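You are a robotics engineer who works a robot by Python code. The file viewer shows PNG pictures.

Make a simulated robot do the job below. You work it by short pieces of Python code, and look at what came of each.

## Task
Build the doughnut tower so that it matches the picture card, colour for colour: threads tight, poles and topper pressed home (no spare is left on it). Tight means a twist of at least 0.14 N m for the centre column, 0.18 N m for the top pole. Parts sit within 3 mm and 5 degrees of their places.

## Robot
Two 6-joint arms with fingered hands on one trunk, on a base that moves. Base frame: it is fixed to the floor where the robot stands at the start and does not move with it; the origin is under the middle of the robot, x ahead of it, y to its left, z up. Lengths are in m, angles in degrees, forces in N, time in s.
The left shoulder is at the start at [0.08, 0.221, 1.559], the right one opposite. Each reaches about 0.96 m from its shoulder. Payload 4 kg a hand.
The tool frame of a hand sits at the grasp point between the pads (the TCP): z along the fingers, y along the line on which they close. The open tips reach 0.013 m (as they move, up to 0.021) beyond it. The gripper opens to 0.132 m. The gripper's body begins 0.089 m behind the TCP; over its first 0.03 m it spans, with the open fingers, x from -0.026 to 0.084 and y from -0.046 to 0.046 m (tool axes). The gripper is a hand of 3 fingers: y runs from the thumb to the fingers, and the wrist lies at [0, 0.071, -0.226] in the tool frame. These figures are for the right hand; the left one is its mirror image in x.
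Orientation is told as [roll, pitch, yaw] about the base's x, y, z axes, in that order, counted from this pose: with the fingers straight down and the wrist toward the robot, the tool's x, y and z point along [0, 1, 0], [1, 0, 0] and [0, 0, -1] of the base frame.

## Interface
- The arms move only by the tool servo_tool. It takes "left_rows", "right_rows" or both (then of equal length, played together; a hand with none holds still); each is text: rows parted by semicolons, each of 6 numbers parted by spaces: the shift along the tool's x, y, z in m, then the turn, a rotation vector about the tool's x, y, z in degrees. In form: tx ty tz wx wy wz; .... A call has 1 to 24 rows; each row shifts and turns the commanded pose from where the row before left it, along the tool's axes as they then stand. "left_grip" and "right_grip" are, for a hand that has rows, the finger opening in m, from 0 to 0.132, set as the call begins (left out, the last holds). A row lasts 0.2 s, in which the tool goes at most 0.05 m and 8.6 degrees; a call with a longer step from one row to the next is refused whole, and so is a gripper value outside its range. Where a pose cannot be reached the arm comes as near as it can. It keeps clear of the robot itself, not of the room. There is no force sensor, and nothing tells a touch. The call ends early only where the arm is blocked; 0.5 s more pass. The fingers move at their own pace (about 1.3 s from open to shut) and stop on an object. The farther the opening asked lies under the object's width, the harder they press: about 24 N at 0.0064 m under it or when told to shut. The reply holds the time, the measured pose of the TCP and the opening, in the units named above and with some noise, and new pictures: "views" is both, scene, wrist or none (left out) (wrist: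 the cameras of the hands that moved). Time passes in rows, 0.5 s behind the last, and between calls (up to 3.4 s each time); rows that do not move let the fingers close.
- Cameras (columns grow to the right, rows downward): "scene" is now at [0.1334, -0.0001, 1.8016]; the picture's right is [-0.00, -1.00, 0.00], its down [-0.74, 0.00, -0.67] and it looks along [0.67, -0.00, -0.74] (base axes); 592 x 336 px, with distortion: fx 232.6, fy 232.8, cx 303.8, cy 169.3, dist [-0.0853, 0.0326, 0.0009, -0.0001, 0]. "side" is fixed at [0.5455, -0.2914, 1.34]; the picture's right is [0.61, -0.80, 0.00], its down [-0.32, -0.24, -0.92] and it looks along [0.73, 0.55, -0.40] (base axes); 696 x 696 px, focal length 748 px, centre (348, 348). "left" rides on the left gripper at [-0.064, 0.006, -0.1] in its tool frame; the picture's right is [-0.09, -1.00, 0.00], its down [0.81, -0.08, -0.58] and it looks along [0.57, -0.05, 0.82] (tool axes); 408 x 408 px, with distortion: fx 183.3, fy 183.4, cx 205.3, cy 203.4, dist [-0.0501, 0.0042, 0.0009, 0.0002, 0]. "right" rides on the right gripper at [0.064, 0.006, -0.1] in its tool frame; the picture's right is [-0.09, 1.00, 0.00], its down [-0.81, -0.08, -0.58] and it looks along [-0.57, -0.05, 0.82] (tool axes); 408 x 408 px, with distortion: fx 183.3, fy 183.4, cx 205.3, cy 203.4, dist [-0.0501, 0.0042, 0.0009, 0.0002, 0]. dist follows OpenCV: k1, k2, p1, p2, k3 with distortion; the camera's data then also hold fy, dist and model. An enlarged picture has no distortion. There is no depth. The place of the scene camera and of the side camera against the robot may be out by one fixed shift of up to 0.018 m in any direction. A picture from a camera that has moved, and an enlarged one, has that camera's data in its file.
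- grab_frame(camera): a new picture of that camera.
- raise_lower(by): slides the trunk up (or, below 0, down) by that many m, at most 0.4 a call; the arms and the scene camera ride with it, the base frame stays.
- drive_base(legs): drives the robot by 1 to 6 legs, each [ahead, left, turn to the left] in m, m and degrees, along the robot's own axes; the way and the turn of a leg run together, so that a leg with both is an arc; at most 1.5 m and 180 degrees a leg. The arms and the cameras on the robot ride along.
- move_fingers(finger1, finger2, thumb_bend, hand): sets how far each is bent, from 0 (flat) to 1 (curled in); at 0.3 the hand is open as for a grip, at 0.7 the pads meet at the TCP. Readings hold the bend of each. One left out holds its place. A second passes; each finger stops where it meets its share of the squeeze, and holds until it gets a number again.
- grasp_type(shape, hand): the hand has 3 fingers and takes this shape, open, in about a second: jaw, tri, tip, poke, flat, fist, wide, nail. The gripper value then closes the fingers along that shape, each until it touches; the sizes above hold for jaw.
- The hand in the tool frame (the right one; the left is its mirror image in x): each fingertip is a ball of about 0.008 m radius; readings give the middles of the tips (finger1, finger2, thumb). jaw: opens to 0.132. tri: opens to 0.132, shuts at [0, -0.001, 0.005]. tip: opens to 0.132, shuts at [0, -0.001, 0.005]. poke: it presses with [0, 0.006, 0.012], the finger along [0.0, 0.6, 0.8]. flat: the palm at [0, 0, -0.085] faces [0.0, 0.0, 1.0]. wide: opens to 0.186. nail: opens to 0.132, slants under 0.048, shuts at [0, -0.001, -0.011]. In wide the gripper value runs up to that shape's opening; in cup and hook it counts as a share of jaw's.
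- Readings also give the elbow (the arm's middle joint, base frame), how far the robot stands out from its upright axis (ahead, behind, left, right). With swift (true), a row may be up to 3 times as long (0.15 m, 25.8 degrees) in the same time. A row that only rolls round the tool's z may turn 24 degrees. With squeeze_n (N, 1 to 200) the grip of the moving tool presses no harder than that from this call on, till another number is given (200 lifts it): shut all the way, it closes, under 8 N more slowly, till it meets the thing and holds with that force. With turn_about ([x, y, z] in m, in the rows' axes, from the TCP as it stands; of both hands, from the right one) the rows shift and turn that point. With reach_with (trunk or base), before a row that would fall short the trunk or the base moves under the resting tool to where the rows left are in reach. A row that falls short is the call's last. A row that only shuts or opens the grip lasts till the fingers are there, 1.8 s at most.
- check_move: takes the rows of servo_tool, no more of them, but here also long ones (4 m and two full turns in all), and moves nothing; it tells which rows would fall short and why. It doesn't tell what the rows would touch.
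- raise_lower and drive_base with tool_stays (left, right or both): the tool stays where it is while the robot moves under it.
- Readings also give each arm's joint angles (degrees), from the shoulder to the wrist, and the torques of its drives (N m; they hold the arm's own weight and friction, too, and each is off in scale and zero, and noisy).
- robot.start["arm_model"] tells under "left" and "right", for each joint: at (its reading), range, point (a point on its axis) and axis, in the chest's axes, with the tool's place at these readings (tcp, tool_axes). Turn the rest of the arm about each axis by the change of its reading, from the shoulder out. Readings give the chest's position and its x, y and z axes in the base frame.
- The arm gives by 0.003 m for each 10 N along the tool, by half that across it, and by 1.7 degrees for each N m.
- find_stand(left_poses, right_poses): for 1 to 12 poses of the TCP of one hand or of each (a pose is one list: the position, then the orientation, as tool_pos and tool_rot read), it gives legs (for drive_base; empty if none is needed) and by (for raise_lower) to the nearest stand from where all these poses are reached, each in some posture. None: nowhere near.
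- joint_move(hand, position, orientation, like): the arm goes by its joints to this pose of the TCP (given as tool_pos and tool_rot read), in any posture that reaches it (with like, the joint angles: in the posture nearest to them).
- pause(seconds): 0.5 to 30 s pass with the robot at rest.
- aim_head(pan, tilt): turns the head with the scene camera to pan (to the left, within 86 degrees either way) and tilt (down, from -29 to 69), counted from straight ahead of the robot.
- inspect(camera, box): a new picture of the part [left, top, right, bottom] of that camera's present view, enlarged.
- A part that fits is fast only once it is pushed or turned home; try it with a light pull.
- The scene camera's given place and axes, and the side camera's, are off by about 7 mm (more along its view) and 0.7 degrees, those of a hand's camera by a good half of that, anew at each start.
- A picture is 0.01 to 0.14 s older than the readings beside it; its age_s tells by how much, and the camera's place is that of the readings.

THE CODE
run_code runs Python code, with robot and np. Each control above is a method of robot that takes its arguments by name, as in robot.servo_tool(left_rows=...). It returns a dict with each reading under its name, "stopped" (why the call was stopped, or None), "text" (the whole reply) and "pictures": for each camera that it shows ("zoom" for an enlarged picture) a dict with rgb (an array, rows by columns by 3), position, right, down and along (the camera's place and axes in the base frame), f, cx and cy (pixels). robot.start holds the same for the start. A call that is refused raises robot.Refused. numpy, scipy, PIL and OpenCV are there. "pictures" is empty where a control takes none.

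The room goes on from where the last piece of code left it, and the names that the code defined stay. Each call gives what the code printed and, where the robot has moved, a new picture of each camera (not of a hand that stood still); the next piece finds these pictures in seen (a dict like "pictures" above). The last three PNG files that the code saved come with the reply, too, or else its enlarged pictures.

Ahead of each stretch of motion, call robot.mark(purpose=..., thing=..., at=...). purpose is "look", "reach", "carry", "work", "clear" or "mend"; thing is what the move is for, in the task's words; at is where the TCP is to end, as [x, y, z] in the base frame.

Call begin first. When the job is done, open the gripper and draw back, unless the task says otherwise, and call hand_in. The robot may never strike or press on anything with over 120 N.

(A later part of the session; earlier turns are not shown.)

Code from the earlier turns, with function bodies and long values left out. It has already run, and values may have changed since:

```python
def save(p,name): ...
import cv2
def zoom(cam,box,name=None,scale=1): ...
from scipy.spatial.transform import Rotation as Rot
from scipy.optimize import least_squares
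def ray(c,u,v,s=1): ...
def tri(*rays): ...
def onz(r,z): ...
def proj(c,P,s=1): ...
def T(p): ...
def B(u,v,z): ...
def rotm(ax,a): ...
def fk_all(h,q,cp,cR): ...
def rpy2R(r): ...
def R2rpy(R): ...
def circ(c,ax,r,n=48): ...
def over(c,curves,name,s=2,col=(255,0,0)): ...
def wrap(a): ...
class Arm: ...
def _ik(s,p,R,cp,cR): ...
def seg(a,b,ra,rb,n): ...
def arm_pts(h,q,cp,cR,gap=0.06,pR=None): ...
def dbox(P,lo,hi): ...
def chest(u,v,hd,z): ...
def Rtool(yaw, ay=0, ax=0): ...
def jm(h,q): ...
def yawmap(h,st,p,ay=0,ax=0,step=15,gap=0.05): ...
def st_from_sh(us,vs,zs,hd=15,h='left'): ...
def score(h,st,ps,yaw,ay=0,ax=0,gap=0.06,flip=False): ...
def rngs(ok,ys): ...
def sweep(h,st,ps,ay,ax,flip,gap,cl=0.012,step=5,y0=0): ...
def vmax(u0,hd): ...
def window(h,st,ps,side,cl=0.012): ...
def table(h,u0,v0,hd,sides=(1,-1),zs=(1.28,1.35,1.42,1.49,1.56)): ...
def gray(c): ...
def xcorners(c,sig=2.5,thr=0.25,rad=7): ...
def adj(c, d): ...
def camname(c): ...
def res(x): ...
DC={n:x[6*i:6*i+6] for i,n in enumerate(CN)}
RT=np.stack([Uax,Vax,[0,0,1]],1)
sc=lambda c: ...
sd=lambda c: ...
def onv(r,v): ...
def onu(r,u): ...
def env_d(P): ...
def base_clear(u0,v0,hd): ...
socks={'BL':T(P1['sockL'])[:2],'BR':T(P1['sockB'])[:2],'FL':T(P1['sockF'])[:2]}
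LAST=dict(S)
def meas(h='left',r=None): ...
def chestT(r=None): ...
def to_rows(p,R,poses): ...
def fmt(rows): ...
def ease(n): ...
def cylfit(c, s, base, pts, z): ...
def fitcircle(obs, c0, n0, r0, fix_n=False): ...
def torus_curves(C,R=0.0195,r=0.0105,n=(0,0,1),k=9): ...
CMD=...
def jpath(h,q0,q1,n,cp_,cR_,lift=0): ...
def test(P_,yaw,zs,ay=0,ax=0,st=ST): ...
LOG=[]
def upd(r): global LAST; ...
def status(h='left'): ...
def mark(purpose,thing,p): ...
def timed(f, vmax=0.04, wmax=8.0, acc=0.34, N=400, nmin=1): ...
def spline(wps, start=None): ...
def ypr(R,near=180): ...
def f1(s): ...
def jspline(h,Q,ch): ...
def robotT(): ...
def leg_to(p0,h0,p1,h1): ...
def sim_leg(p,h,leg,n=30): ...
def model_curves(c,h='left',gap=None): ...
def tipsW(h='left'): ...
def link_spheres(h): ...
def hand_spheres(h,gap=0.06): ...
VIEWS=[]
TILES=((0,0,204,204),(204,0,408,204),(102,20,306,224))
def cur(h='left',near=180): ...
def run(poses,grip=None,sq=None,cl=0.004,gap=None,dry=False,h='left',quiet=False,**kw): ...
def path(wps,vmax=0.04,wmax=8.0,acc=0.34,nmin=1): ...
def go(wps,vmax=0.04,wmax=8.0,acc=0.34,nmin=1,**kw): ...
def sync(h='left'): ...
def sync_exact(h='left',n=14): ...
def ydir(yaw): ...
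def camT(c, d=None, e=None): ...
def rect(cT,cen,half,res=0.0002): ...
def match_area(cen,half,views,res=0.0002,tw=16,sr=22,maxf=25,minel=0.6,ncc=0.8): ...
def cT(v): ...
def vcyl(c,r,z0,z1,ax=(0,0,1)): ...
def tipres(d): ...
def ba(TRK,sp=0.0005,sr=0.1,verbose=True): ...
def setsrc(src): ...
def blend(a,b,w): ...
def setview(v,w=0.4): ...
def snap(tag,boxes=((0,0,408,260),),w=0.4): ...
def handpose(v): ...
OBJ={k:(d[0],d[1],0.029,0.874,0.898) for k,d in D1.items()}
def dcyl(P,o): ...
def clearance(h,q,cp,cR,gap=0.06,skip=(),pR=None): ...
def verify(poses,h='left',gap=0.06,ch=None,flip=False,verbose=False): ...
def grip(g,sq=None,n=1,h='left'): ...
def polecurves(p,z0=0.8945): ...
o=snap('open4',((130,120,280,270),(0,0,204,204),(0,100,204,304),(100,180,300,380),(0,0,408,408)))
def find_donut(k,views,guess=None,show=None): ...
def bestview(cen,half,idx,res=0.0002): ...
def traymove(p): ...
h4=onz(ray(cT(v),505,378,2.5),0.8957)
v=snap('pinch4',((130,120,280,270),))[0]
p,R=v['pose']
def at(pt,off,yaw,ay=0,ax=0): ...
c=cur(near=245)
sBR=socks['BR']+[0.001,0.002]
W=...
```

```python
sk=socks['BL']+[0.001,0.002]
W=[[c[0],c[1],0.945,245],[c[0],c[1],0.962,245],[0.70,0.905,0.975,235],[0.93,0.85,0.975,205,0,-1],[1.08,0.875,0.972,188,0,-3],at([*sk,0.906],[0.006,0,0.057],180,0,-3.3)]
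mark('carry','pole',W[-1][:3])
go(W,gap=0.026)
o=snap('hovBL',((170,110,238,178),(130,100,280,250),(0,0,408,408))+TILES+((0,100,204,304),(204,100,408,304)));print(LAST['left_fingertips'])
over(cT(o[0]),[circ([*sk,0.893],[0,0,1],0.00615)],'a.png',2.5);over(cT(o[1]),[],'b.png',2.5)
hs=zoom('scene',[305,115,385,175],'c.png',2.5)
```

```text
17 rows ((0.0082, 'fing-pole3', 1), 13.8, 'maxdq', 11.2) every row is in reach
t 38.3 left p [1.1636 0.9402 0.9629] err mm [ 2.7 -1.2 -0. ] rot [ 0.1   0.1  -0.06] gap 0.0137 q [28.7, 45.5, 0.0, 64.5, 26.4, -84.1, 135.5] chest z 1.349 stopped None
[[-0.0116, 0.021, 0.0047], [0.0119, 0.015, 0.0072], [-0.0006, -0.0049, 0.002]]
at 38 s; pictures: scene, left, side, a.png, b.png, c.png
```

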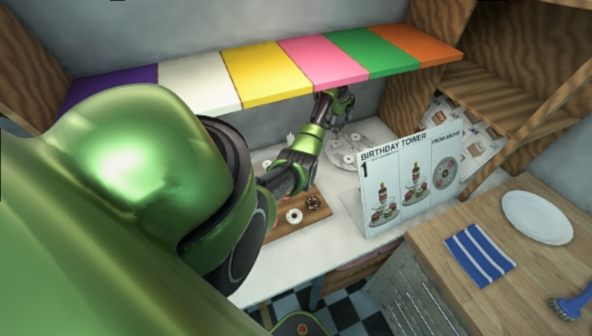

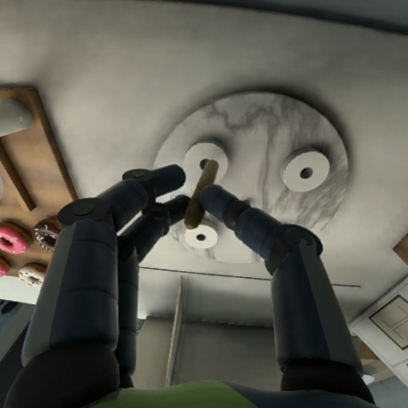

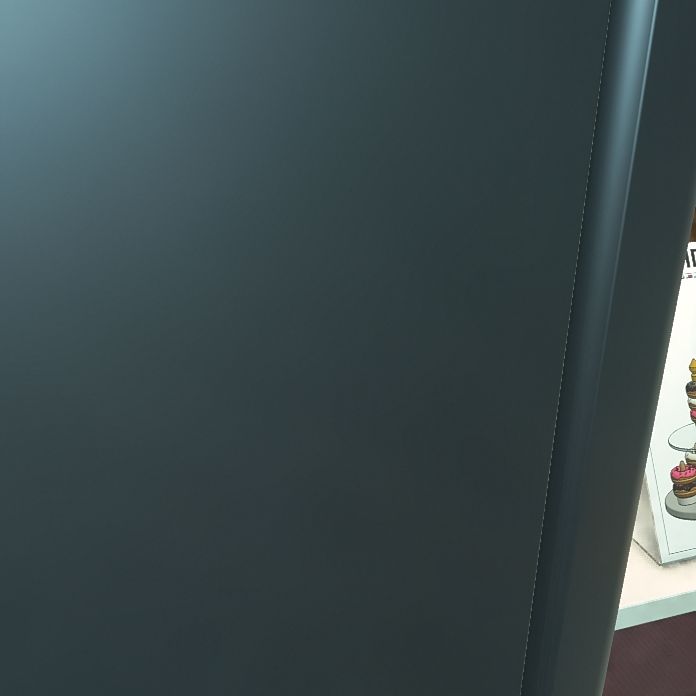

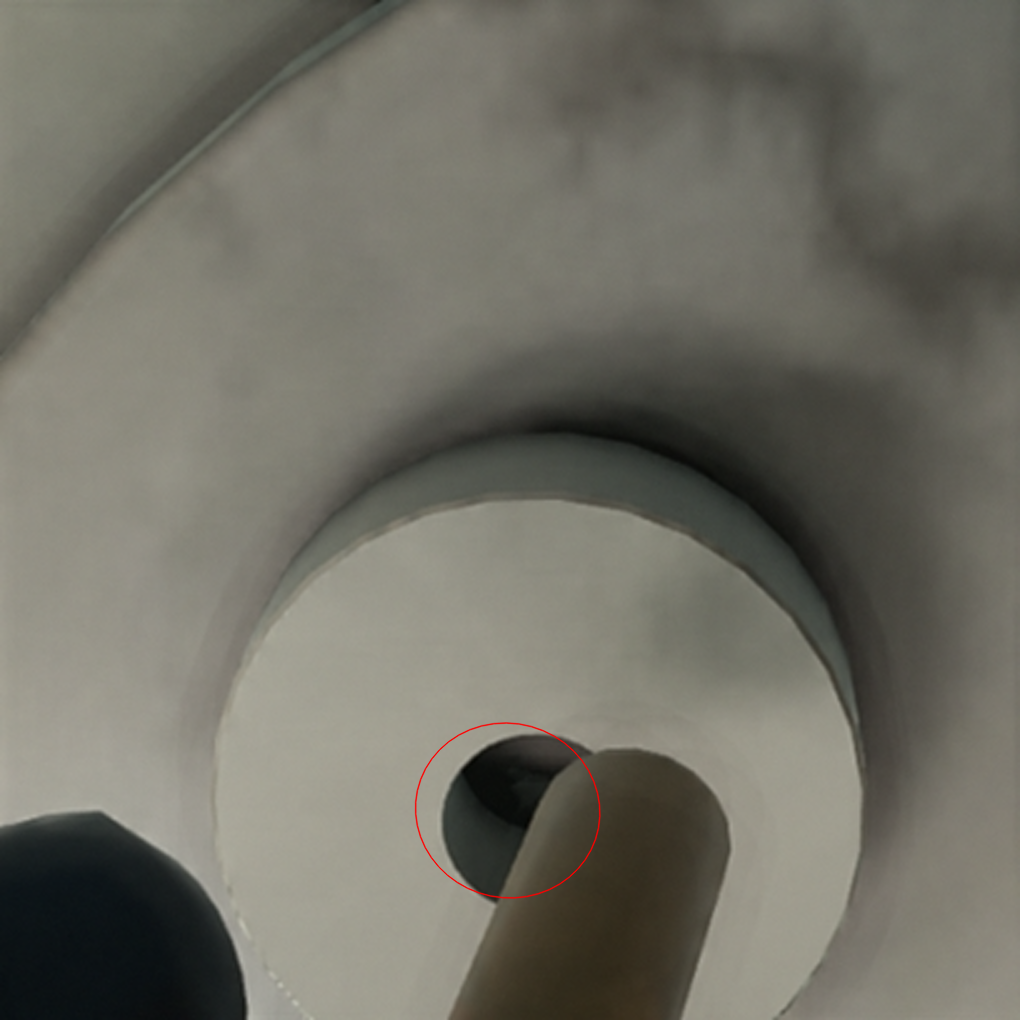

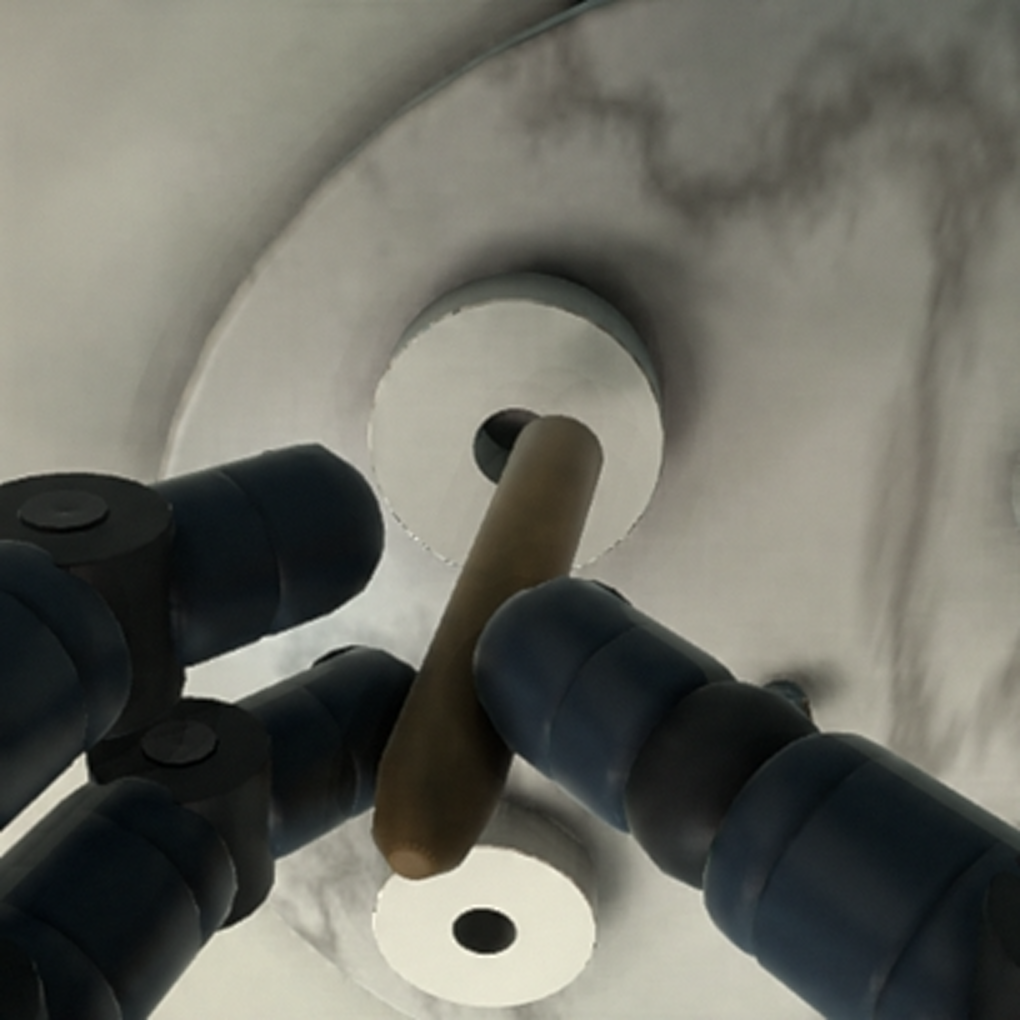

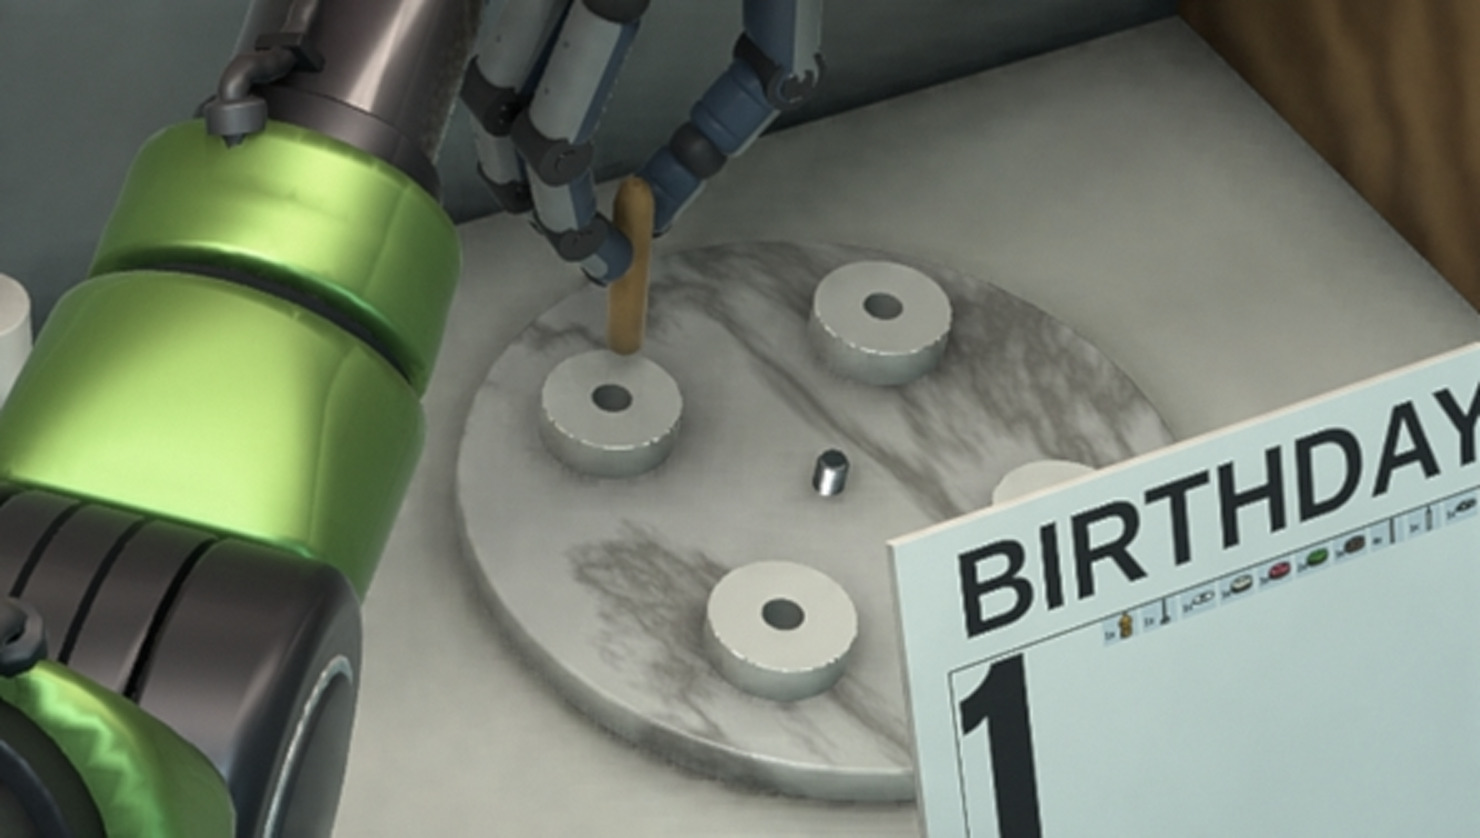

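```python
def sceneT(c,d=None):
    c=adj(c,DC['scene'] if d is None else d);o=dict(c)
    for k in('position','right','down','along'): o[k]=RT.T@np.array(c[k])
    return o
def edge_pts(c,cen,r,n=(0,0,1),srch=0.003,N=60,sign=0,thr=4,pre=1.0):
    # strongest radial edge near a 3D circle; returns pixels
    g=cv2.GaussianBlur(gray(c),(0,0),pre);out=[];cen=np.array(cen,float)
    dirs=circ(np.zeros(3),n,1.0,N+1)[:-1];ts=np.linspace(-srch,srch,61)
    for d in dirs:
        uv=proj(c,cen+np.outer(r+ts,d))-0.5
        if uv.min()<2 or uv[:,0].max()>g.shape[1]-3 or uv[:,1].max()>g.shape[0]-3: continue
        pr=cv2.remap(g,uv[None,:,0].astype(np.float32),uv[None,:,1].astype(np.float32),cv2.INTER_CUBIC)[0]
        st=np.linalg.norm(uv[1]-uv[0]);dg=np.gradient(pr)/st;a=np.abs(dg) if sign==0 else dg*sign;i=a.argmax()
        if a[i]<thr or i in(0,60): continue
        f=(a[i-1]-a[i+1])/(2*(a[i-1]-2*a[i]+a[i+1]));out.append(uv[i]+f*(uv[i+1]-uv[i-1])/2+0.5)
    return np.array(out).reshape(-1,2)
def rays(c,uv):
    x=np.stack([(uv[:,0]-c['cx'])/c['f'],(uv[:,1]-c['cy'])/c.get('fy',c['f'])],1)
    if c.get('dist') is not None: x=cv2.undistortPoints(x[:,None],np.eye(3),np.array(c['dist'],float))[:,0]
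    d=c['along']+x[:,:1]*c['right']+x[:,1:]*c['down'];return d/np.linalg.norm(d,axis=1)[:,None]
def circ_on_z(c,uv,z,guess):
    d=rays(c,uv);P_=c['position']+d*((z-c['position'][2])/d[:,2])[:,None]
    s=least_squares(lambda x:np.linalg.norm(P_[:,:2]-x[:2],axis=1)-x[2],[guess[0],guess[1],np.median(np.linalg.norm(P_[:,:2]-guess[:2],axis=1))],loss='cauchy',f_scale=0.00015,x_scale=1e-3)
    return s.x,(np.abs(s.fun)<0.0003).sum()
def find_circle(c,guess,r,sign=0,srch=0.004,thr=4):
    g=np.array(guess,float)
    for sr_ in(srch,srch/2,0.001):
        uv=edge_pts(c,g,r,srch=sr_,sign=sign,thr=thr)
        if len(uv)<8: return None
        x,n=circ_on_z(c,uv,g[2],g);g[:2]=x[:2]
    return np.r_[g,x[2],n]
o+=snap('hovBL',((270,135,345,210),(165,200,240,275)))
for v in o: setview(v,0.0)
SK={k:np.r_[s+[0.003,0.001],0.893] for k,s in socks.items()}
print('BL',find_circle(cT(o[1]),SK['BL'],0.022),find_circle(cT(o[0]),SK['BL'],0.00615,1,0.003))
print('BR',find_circle(cT(o[-2]),SK['BR'],0.022),find_circle(cT(o[-2]),SK['BR'],0.00615,1))
print('FL',find_circle(cT(o[-1]),SK['FL'],0.022),find_circle(cT(o[-1]),SK['FL'],0.00615,1))
H=sceneT(hs)
for k,uv in(('BL',(612,398)),('BR',(882,306)),('FL',(783,614))):
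    g=onz(ray(H,*uv,2.5),0.893);print('head',k,find_circle(H,g,0.00615,1,0.003))
vf=[v for v in VIEWS if v['tag']=='hov4'][-1]
for k,uv in(('FL',(160,302)),('FR',(183,332)),('BL',(251,288))): print('hov4',k,ray(cT(vf),*uv))
```

```text
BL [ 1.1605  0.9342  0.893   0.0217 44.    ] [ 1.1607  0.9343  0.893   0.0064 33.    ]
BR [ 1.2602  0.937   0.893   0.0217 54.    ] [ 1.2605  0.937   0.893   0.0063 60.    ]
FL [ 1.1632  0.8352  0.893   0.0216 48.    ] [ 1.1633  0.835   0.893   0.0062 60.    ]
head BL [ 1.1636  0.9327  0.893   0.0062 41.    ]
head BR [ 1.2634  0.9356  0.893   0.0061 39.    ]
head FL [ 1.1666  0.8328  0.893   0.0061 39.    ]
hov4 FL (array([0.5964, 0.9612, 1.0712]), array([ 0.4168, -0.2014, -0.8864]))
hov4 FR (array([0.5964, 0.9612, 1.0712]), array([ 0.4469, -0.1902, -0.8741]))
hov4 BL (array([0.5964, 0.9612, 1.0712]), array([ 0.435 , -0.1198, -0.8924]))
at 38 s; pictures: 194_zoom.png, 195_zoom.png
```

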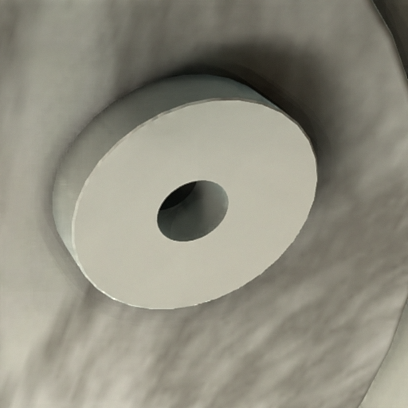

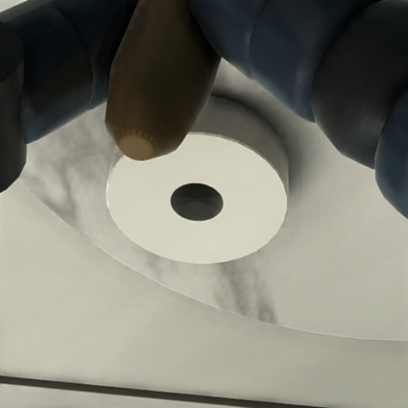

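```python
SK={'BL':np.array([1.1606,0.9342,0.893]),'BR':np.array([1.2603,0.9370,0.893]),'FL':np.array([1.1633,0.8347,0.893])};SK['FR']=SK['BR']+SK['FL']-SK['BL'];CC=(SK['BR']+SK['FL'])/2;print(SK,CC)
def head(c,off):
    H=sceneT(c);H['position']=H['position']-np.array(off);return H
HOFF=[0.003,-0.0016,0]
def sil_pts(c,b,ax,r,t0,t1,N=30,srch=0.002,thr=2.5,pre=1.0):
    g=np.asarray(c['rgb']).astype(np.float32);g=cv2.GaussianBlur(g,(0,0),pre);out=[];ts=np.linspace(-srch,srch,41)
    for t in np.linspace(t0,t1,N):
        P_=b+ax*t;n=np.cross(ax,P_-c['position']);n/=np.linalg.norm(n)
        for s in(1,-1):
            uv=proj(c,P_+np.outer(s*(r+ts),n))-0.5
            if uv.min()<2 or uv[:,0].max()>g.shape[1]-3 or uv[:,1].max()>g.shape[0]-3: continue
            pr=cv2.remap(g,uv[None,:,0].astype(np.float32),uv[None,:,1].astype(np.float32),cv2.INTER_CUBIC)[0]
            a=np.linalg.norm(np.gradient(pr,axis=0),axis=1)/np.linalg.norm(uv[1]-uv[0]);i=a.argmax()
            if a[i]<thr or i in(0,40): continue
            f=(a[i-1]-a[i+1])/(2*(a[i-1]-2*a[i]+a[i+1]));out.append(uv[i]+f*(uv[i+1]-uv[i-1])/2+0.5)
    return np.array(out).reshape(-1,2)
def axis_res(c,uv,b,ax,r):
    d=rays(c,uv);n=np.cross(d,ax);n/=np.linalg.norm(n,axis=1)[:,None];return np.abs((b-c['position'])@n.T)-r
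def pt_res(c,uv,P_):
    d=rays(c,np.array([uv],float))[0];v=P_-c['position'];return v-d*(v@d)
def rim_res(c,uv,cen,ax,r):
    d=rays(c,uv);P_=c['position']+d*(((cen-c['position'])@ax)/(d@ax))[:,None];return (np.linalg.norm(P_-cen,axis=1)-r)*np.abs(d@ax)
def unit(v): v=np.array(v,float);return v/np.linalg.norm(v)
def rod_curves(c,b,ax,r,L):
    n=unit(np.cross(ax,b-c['position']));return [np.array([b+s*r*n,b+s*r*n+ax*L]) for s in(1,-1)]+[circ(b,ax,r),circ(b+ax*L,ax,r)]
H=head(hs,HOFF);cA=cT(o[0]);cB=cT(o[1])
tip=tri(ray(cB,408,862,2.5),ray(H,636,181,2.5));bot=tri(ray(cA,632,835,2.5),ray(H,626,343,2.5));print(tip,bot)
b=bot[0];ax=unit(tip[0]-b)
for it in range(3):
    E=[(c,sil_pts(c,b,ax,0.006,0.004,0.062,srch=0.0015)) for c in(cA,cB,H)]
    rimA=np.array([[630,748],[590,756],[560,778],[680,762],[712,795]])/2.5;rimH=np.array([[626,355],[616,352],[637,350]])/2.5
    def f(x):
        b=x[:3];ax=unit([x[3],x[4],1]);t=b+ax*x[5]
        return np.r_[np.concatenate([axis_res(c,uv,b,ax,0.006) for c,uv in E]),3*pt_res(cB,np.array([408,862])/2.5,t),2*pt_res(H,np.array([636,181])/2.5,t),2*rim_res(cA,rimA,b,ax,x[6]),rim_res(H,rimH,b,ax,x[6])]
    s=least_squares(f,np.r_[b,ax[0]/ax[2],ax[1]/ax[2],0.075,0.005],loss='cauchy',f_scale=0.0002,x_scale=[1e-3]*3+[1e-2]*2+[1e-3]*2);b=s.x[:3];ax=unit([s.x[3],s.x[4],1])
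print('bottom',b,'tilt',np.degrees(s.x[3:5]),'L',s.x[5],'r end',s.x[6],[len(e[1]) for e in E])
p,R=meas();print('in hand',R.T@(b-p),R.T@ax)
for tp in tipsW(): v_=tp-b;print(np.linalg.norm(v_-ax*(v_@ax)),v_@ax)
over(cB,rod_curves(cB,b,ax,0.006,s.x[5]),'a.png',2.5);over(H,rod_curves(H,b,ax,0.006,s.x[5]),'b.png',2.5)
```

```text
{'BL': array([1.1606, 0.9342, 0.893 ]), 'BR': array([1.2603, 0.937 , 0.893 ]), 'FL': array([1.1633, 0.8347, 0.893 ]), 'FR': array([1.263 , 0.8375, 0.893 ])} [1.2118 0.8859 0.893 ]
(array([1.1561, 0.9326, 0.9829]), [np.float64(7.880164237644684e-05), np.float64(7.880164237634238e-05)]) (array([1.1668, 0.9406, 0.9084]), [np.float64(0.00016293589338848438), np.float64(0.00016293589338856477)])
bottom [1.1668 0.9411 0.9092] tilt [-8.2333 -6.5475] L 0.07495793000079598 r end 0.00566290834252254 [16, 50, 54]
in hand [-0.0007 -0.0064  0.0535] [ 0.1108  0.1993 -0.9736]
0.023873712257205457 0.0517387951643057
0.013664340733457013 0.050713032740135715
0.010402905430324558 0.05042426141356374
at 38 s; pictures: a.png, b.png
```

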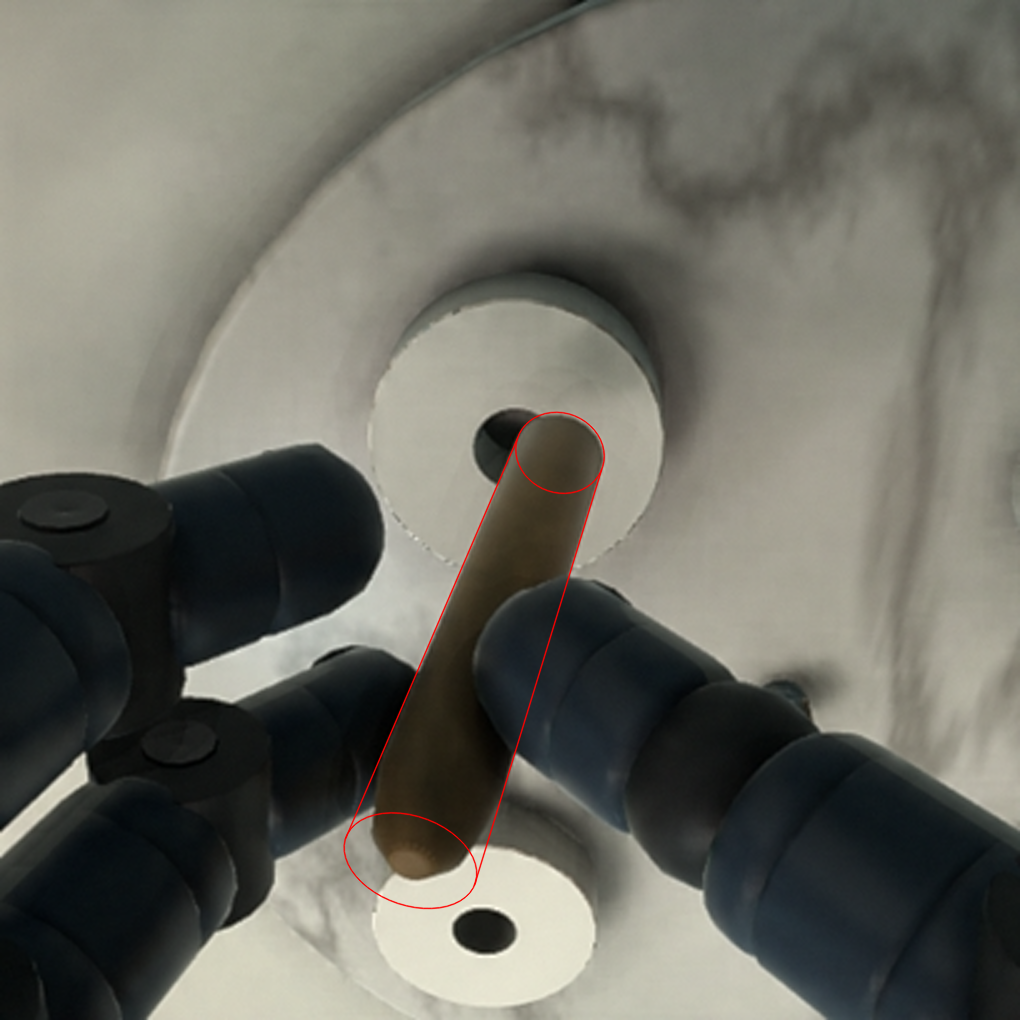

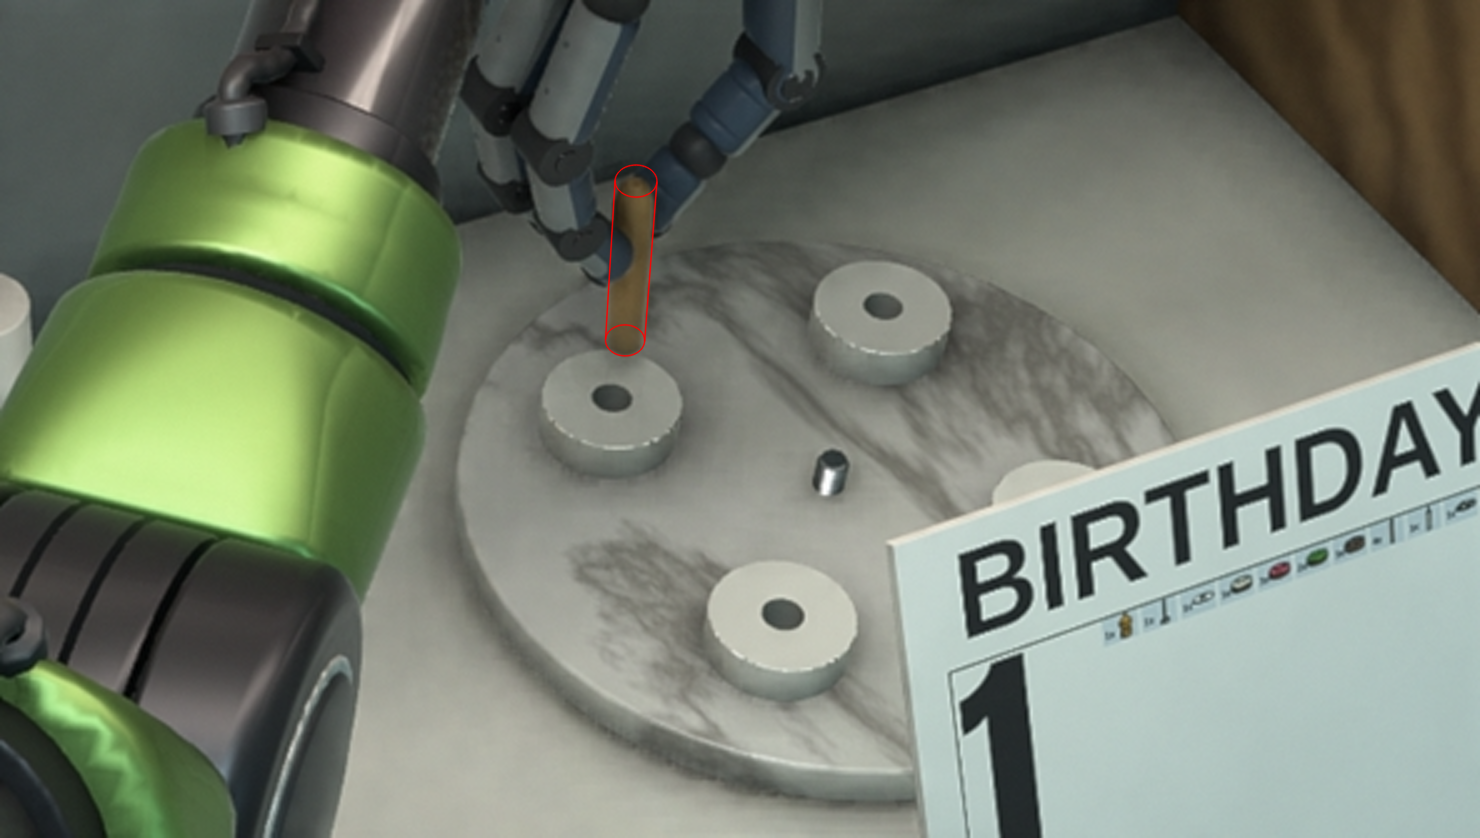

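```python
def align_pose(bh,ah,target,yaw,up=(0,0,1)):
    R=Rtool(yaw);a=R@ah;up=unit(up);k=np.cross(a,up);R=rotm(k,np.arctan2(np.linalg.norm(k),a@up))@R
    return np.array(target)-R@bh,R
def to_cmd(p,R):
    pm,Rm=meas();pc,Rc=CMD['left'];return p+(pc-pm),R
def lin(pR,vmax=0.03,wmax=7,acc=0.34,nmin=1,about=None,via=None):
    p0,R0_=CMD['left'];p1,R1=pR;w=Rot.from_matrix(R1@R0_.T).as_rotvec();a=np.zeros(3) if about is None else np.array(about)
    def f(s):
        R=Rot.from_rotvec(w*s).as_matrix()@R0_;return (p0+R0_@a)*(1-s)+(p1+R1@a)*s-R@a,R
    return timed(f,vmax,wmax,acc,nmin=nmin)
p,R=meas();bh=R.T@(b-p);ah=R.T@ax
HELD=seg(bh+ah*0.006,bh+ah*0.069,0.006,0.006,8);SKIP={'sockBL'}
for k,s_ in SK.items(): OBJ['sock'+k]=(s_[0],s_[1],0.022,0.88,0.8935)
tgt=to_cmd(*align_pose(bh,ah,SK['BL']+[0,0,0.004],185))
print(ypr(tgt[1]),verify([tgt,(tgt[0]-[0,0,0.022],tgt[1])],gap=0.03,verbose=True))
mark('carry','pole',tgt[0])
run(lin(tgt,about=bh,nmin=4),gap=0.03)
def look_pole(tag,b,ax,sock,L=0.075,show=True,hbox=(305,115,385,175),t0=0.004,rim=True):
    o=snap(tag,((170,110,240,180),(130,100,280,250)),w=0);cA,cB=cT(o[0]),cT(o[1]);H0=sceneT(zoom('scene',hbox))
    return o,cA,cB,H0
o,cA,cB,H0=look_pole('preBL',b,ax,'BL');print(LAST['left_fingertips'])
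p,R=meas();b=p+R@bh;ax=R@ah
for k in('BR','FL'): print(k,find_circle(H0,SK[k]+HOFF,0.00615,1,0.003))
print('BL',find_circle(cB,SK['BL'],0.0217),b,ax)
H=dict(H0);H['position']=H0['position']-np.array(HOFF)
over(cB,rod_curves(cB,b,ax,0.006,0.075)+[circ(SK['BL'],[0,0,1],0.0063)],'a.png',2.5);over(H,rod_curves(H,b,ax,0.006,0.075),'b.png',2.5)
```

```text
1 [1.1618 0.9411 0.9504] [ 28.  54.   0.  46.  23. -83. 141.] 0.009 cam-wall
2 [1.1618 0.9411 0.9284] [ 28.  54.   0.  43.  23. -79. 139.] -0.006 held-marble
[185.6452   6.3626 -11.5695] ((-0.006, 'held-marble', 2), 29.0, 'maxdq', 3.2)
4 rows ((0.0093, 'cam-wall', 4), 31.3, 'maxdq', 6.1) every row is in reach
t 39.6 left p [1.1642 0.941  0.9493] err mm [ 2.4 -0.  -1.1] rot [ 0.01 -0.2  -0.09] gap 0.0137 q [28.2, 53.3, 0.0, 48.2, 23.2, -83.4, 141.0] chest z 1.349 stopped None
[[-0.0116, 0.021, 0.0047], [0.0119, 0.015, 0.0072], [-0.0006, -0.0049, 0.002]]
BR [ 1.2634  0.9356  0.893   0.0061 41.    ]
FL [ 1.1664  0.8326  0.893   0.0062 36.    ]
BL [ 1.1611  0.9357  0.893   0.0214 41.    ] [1.1605 0.9354 0.8959] [-0.0034 -0.0001  1.    ]
at 40 s; pictures: scene, left, side, a.png, b.png
```

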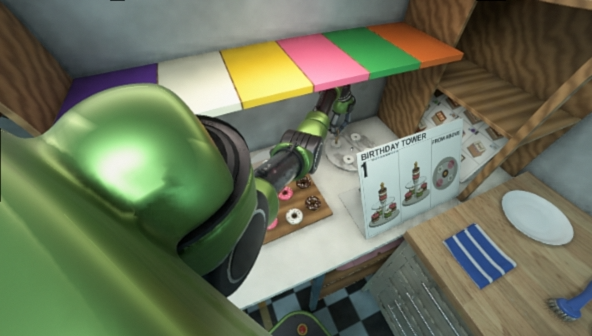

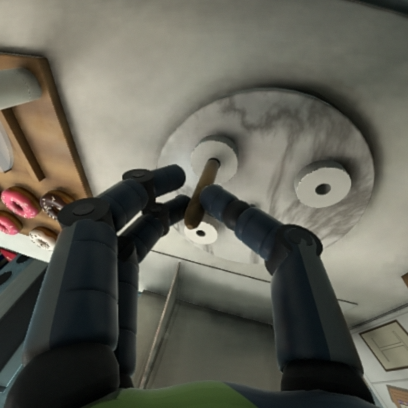

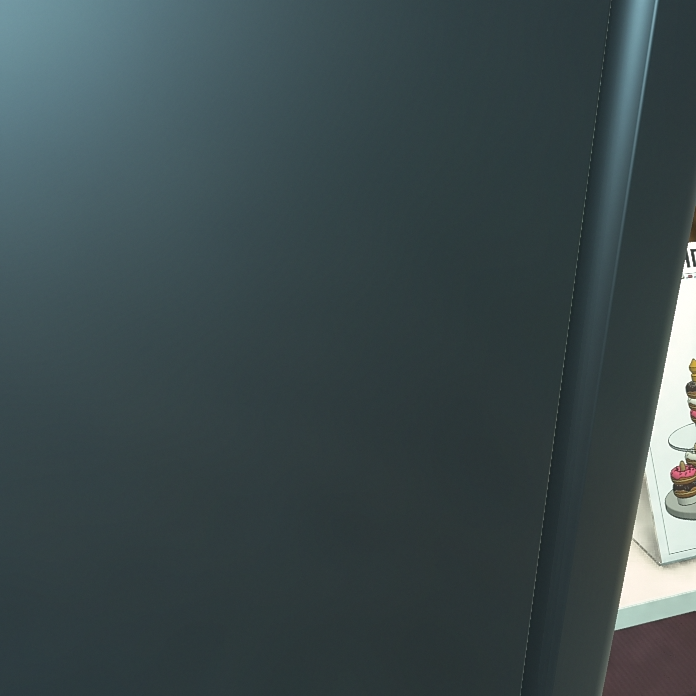

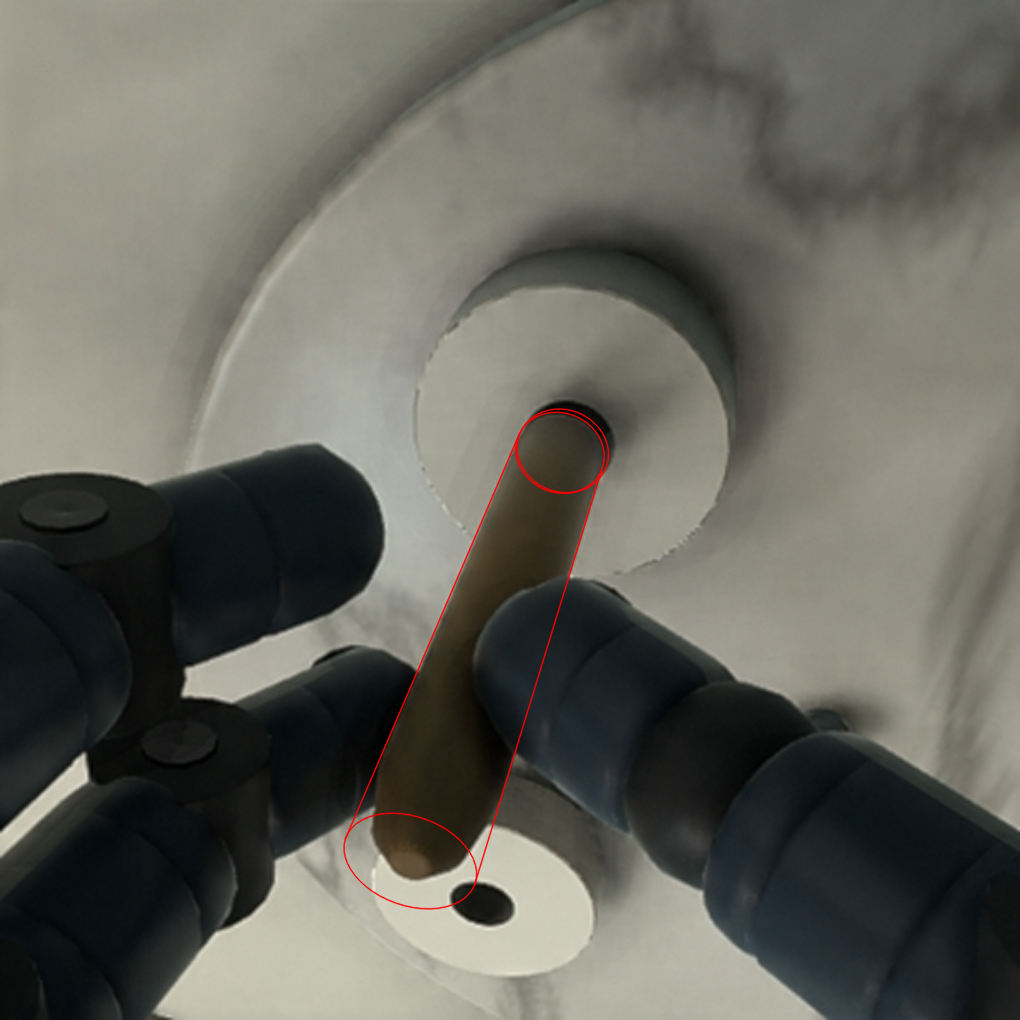

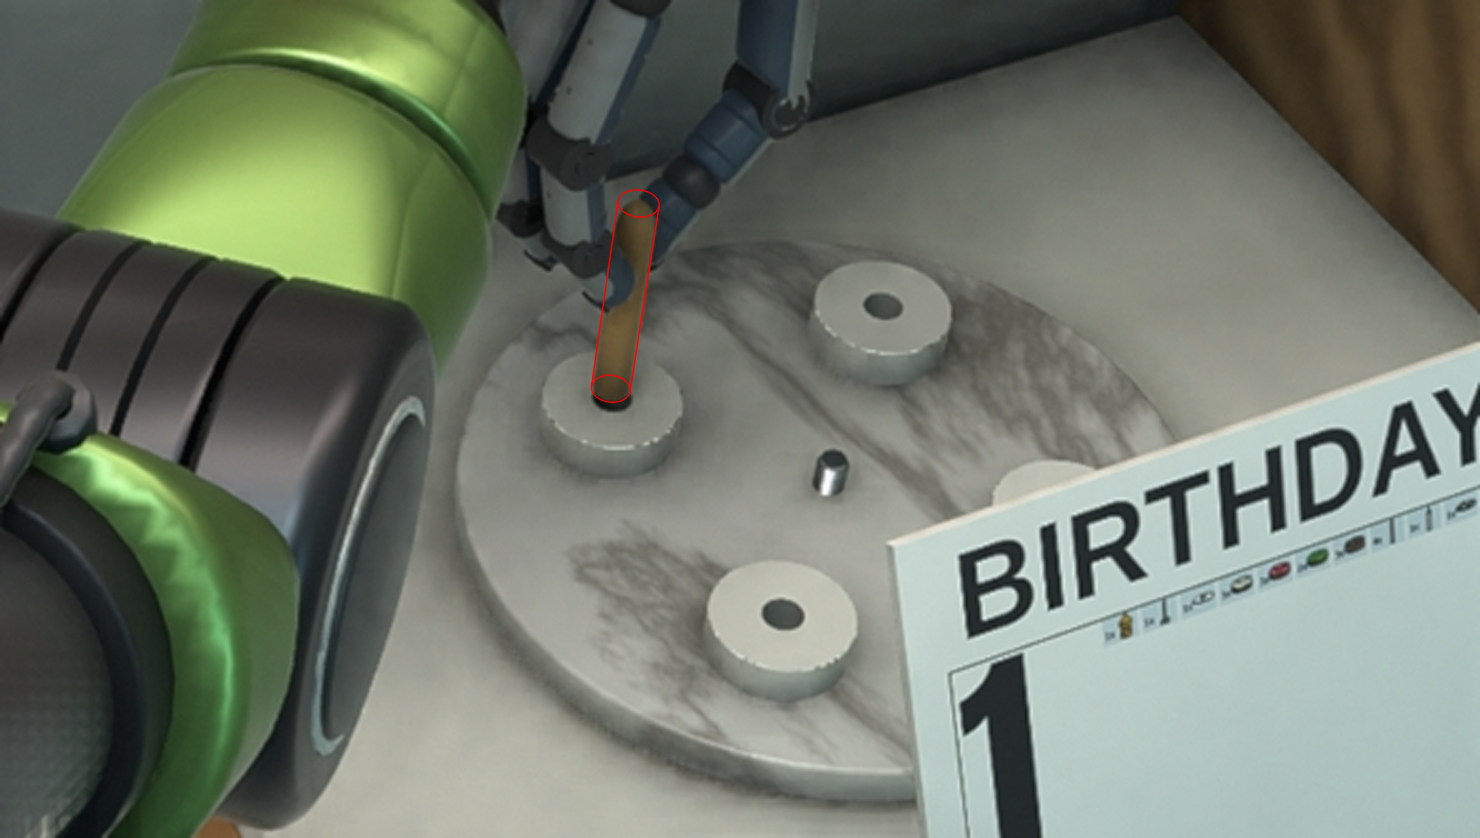

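```python
SKIP={'sockBL','marble'}
def shift(d,n=3,**kw):
    p,R=CMD['left'];run([(p+np.array(d)*t,R) for t in(ease(n) if n>2 else np.arange(1,n+1)/n)],**kw)
mark('carry','pole',CMD['left'][0]+[0.0005,0.0001,-0.010])
p,R=CMD['left'];run([(p+[0.0005,0.0001,-0.001],R),(p+[0.0005,0.0001,-0.004],R),(p+[0.0005,0.0001,-0.007],R),(p+[0.0005,0.0001,-0.010],R)],gap=0.03)
def show_pole(tag):
    global o,cA,cB,H
    o,cA,cB,H0=look_pole(tag,None,None,None);p,R=meas();b=p+R@bh;ax=R@ah
    H=dict(H0);H['position']=H0['position']-np.array(HOFF);print('foot if not slipped',b,LAST['left_fingertips'],LAST['left_joint torques'])
    over(cB,rod_curves(cB,b,ax,0.006,0.075)+[np.array([b+ax*0.075])],'a.png',2.5);over(H,rod_curves(H,b,ax,0.006,0.075)+[np.array([b+ax*0.075])],'b.png',2.5)
print(LAST['left_joint torques'],LOG[-2]['left_joint torques']);show_pole('inBL')
```

```text
4 rows ((0.0092, 'cam-wall', 1), 30.7, 'maxdq', 0.4) every row is in reach
t 41.4 left p [1.163  0.941  0.9405] err mm [ 0.7 -0.1  0.1] rot [ 0.2  -0.18 -0.13] gap 0.0137 q [28.2, 52.8, 0.0, 47.5, 23.3, -82.3, 140.4] chest z 1.349 stopped None
[-0.27, 25.27, 0.81, 8.36, 0.06, -0.02, -0.06] [0.0, 25.26, 0.77, 8.11, 0.15, 0.18, -0.19]
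foot if not slipped [1.1592 0.9356 0.8871] [[-0.0116, 0.021, 0.0047], [0.0119, 0.015, 0.0072], [-0.0006, -0.0049, 0.002]] [-0.27, 25.27, 0.81, 8.36, 0.06, -0.02, -0.06]
at 41 s; pictures: scene, left, side, a.png, b.png
```

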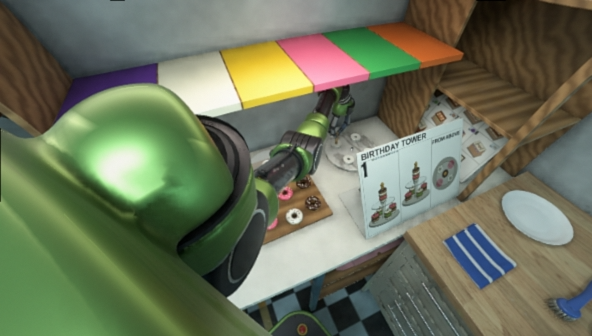

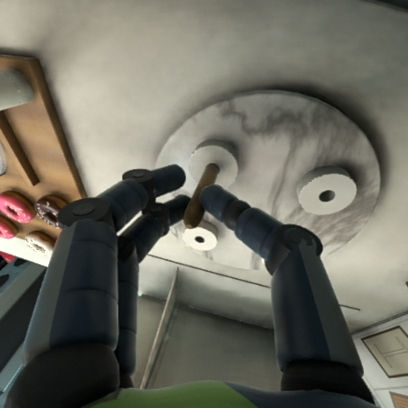

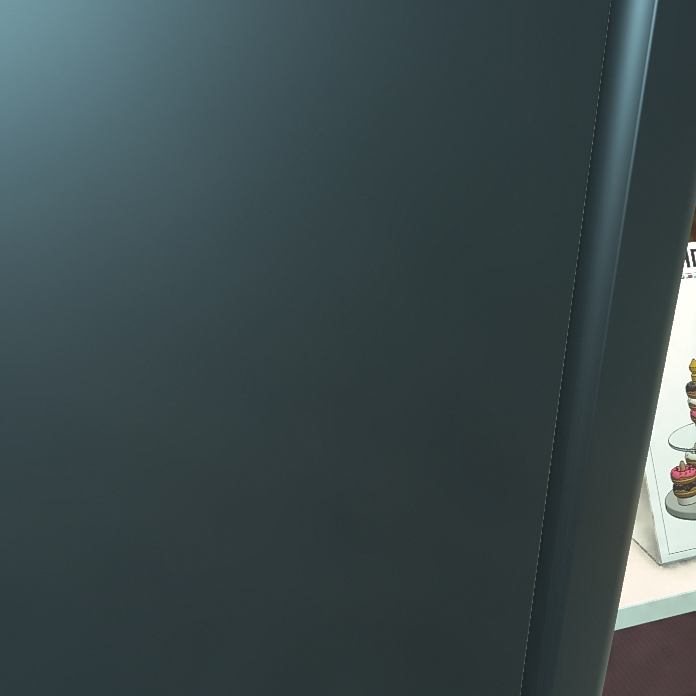

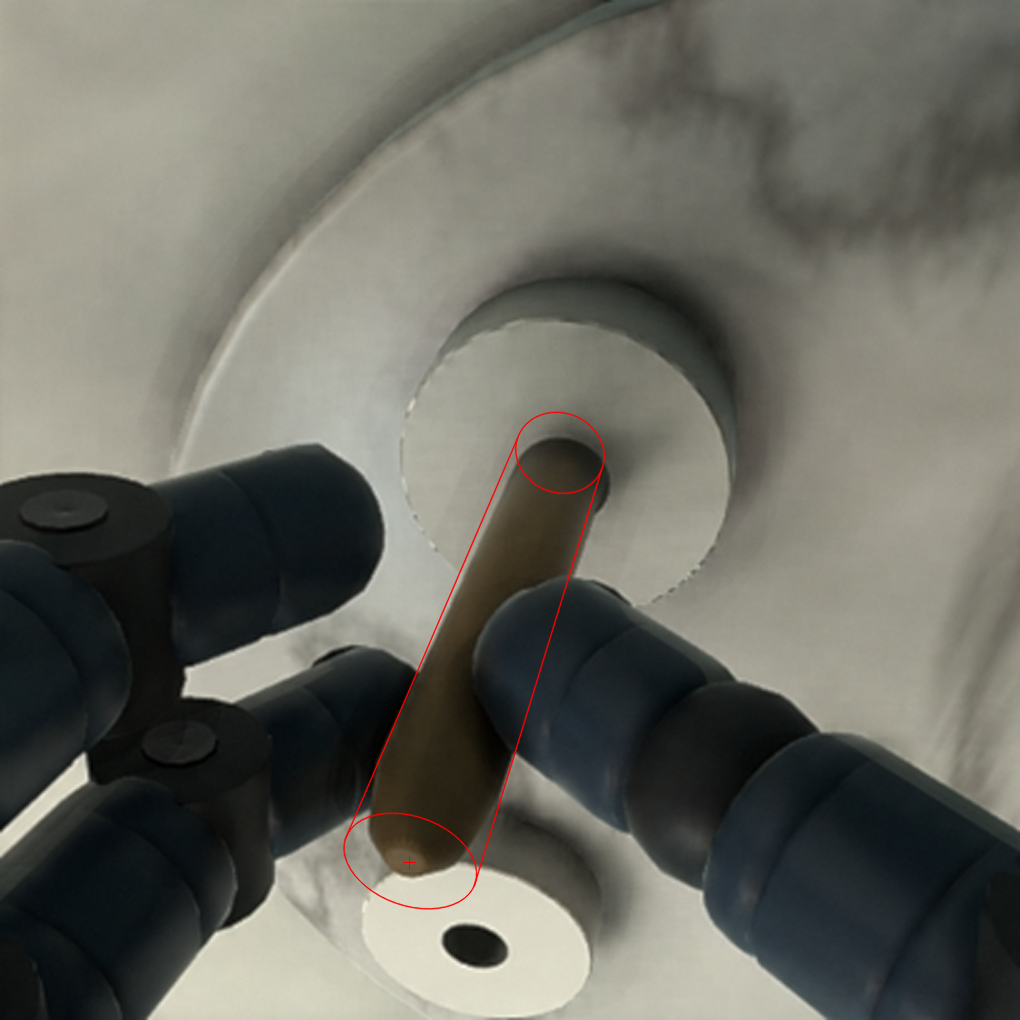

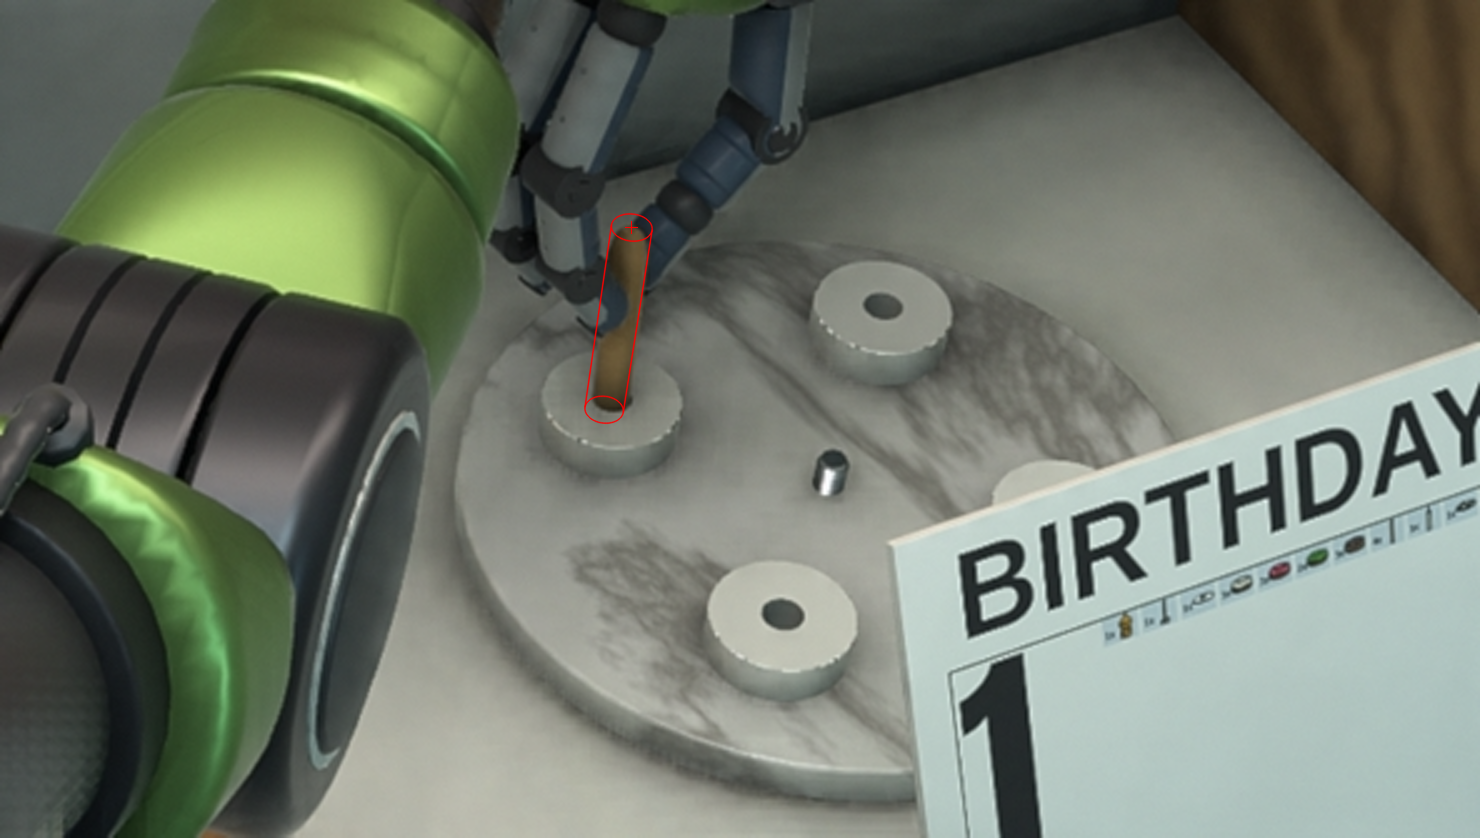

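```python
p,R=CMD['left'];mark('work','pole',p+[0.001,0,-0.011])
run([(p+[0.001,-0.0002,-0.002],R),(p+[0.001,-0.0002,-0.005],R),(p+[0.001,-0.0002,-0.008],R),(p+[0.001,-0.0002,-0.011],R)],gap=0.03)
show_pole('inBL2')
```

```text
4 rows ((0.0094, 'cam-wall', 1), 28.7, 'maxdq', 0.5) every row is in reach
t 42.6 left p [1.1646 0.9397 0.9324] err mm [ 1.3 -1.3  3. ] rot [ 0.2  -0.18 -0.13] gap 0.0134 q [28.1, 52.9, 0.0, 45.9, 23.3, -80.8, 139.9] chest z 1.349 stopped None
foot if not slipped [1.1608 0.9343 0.879 ] [[-0.0116, 0.021, 0.0047], [0.0119, 0.015, 0.0072], [-0.0005, -0.0038, 0.0023]] [-0.42, 22.15, 0.79, 6.31, 0.05, -0.24, -0.12]
at 43 s; pictures: scene, left, side, a.png, b.png
```

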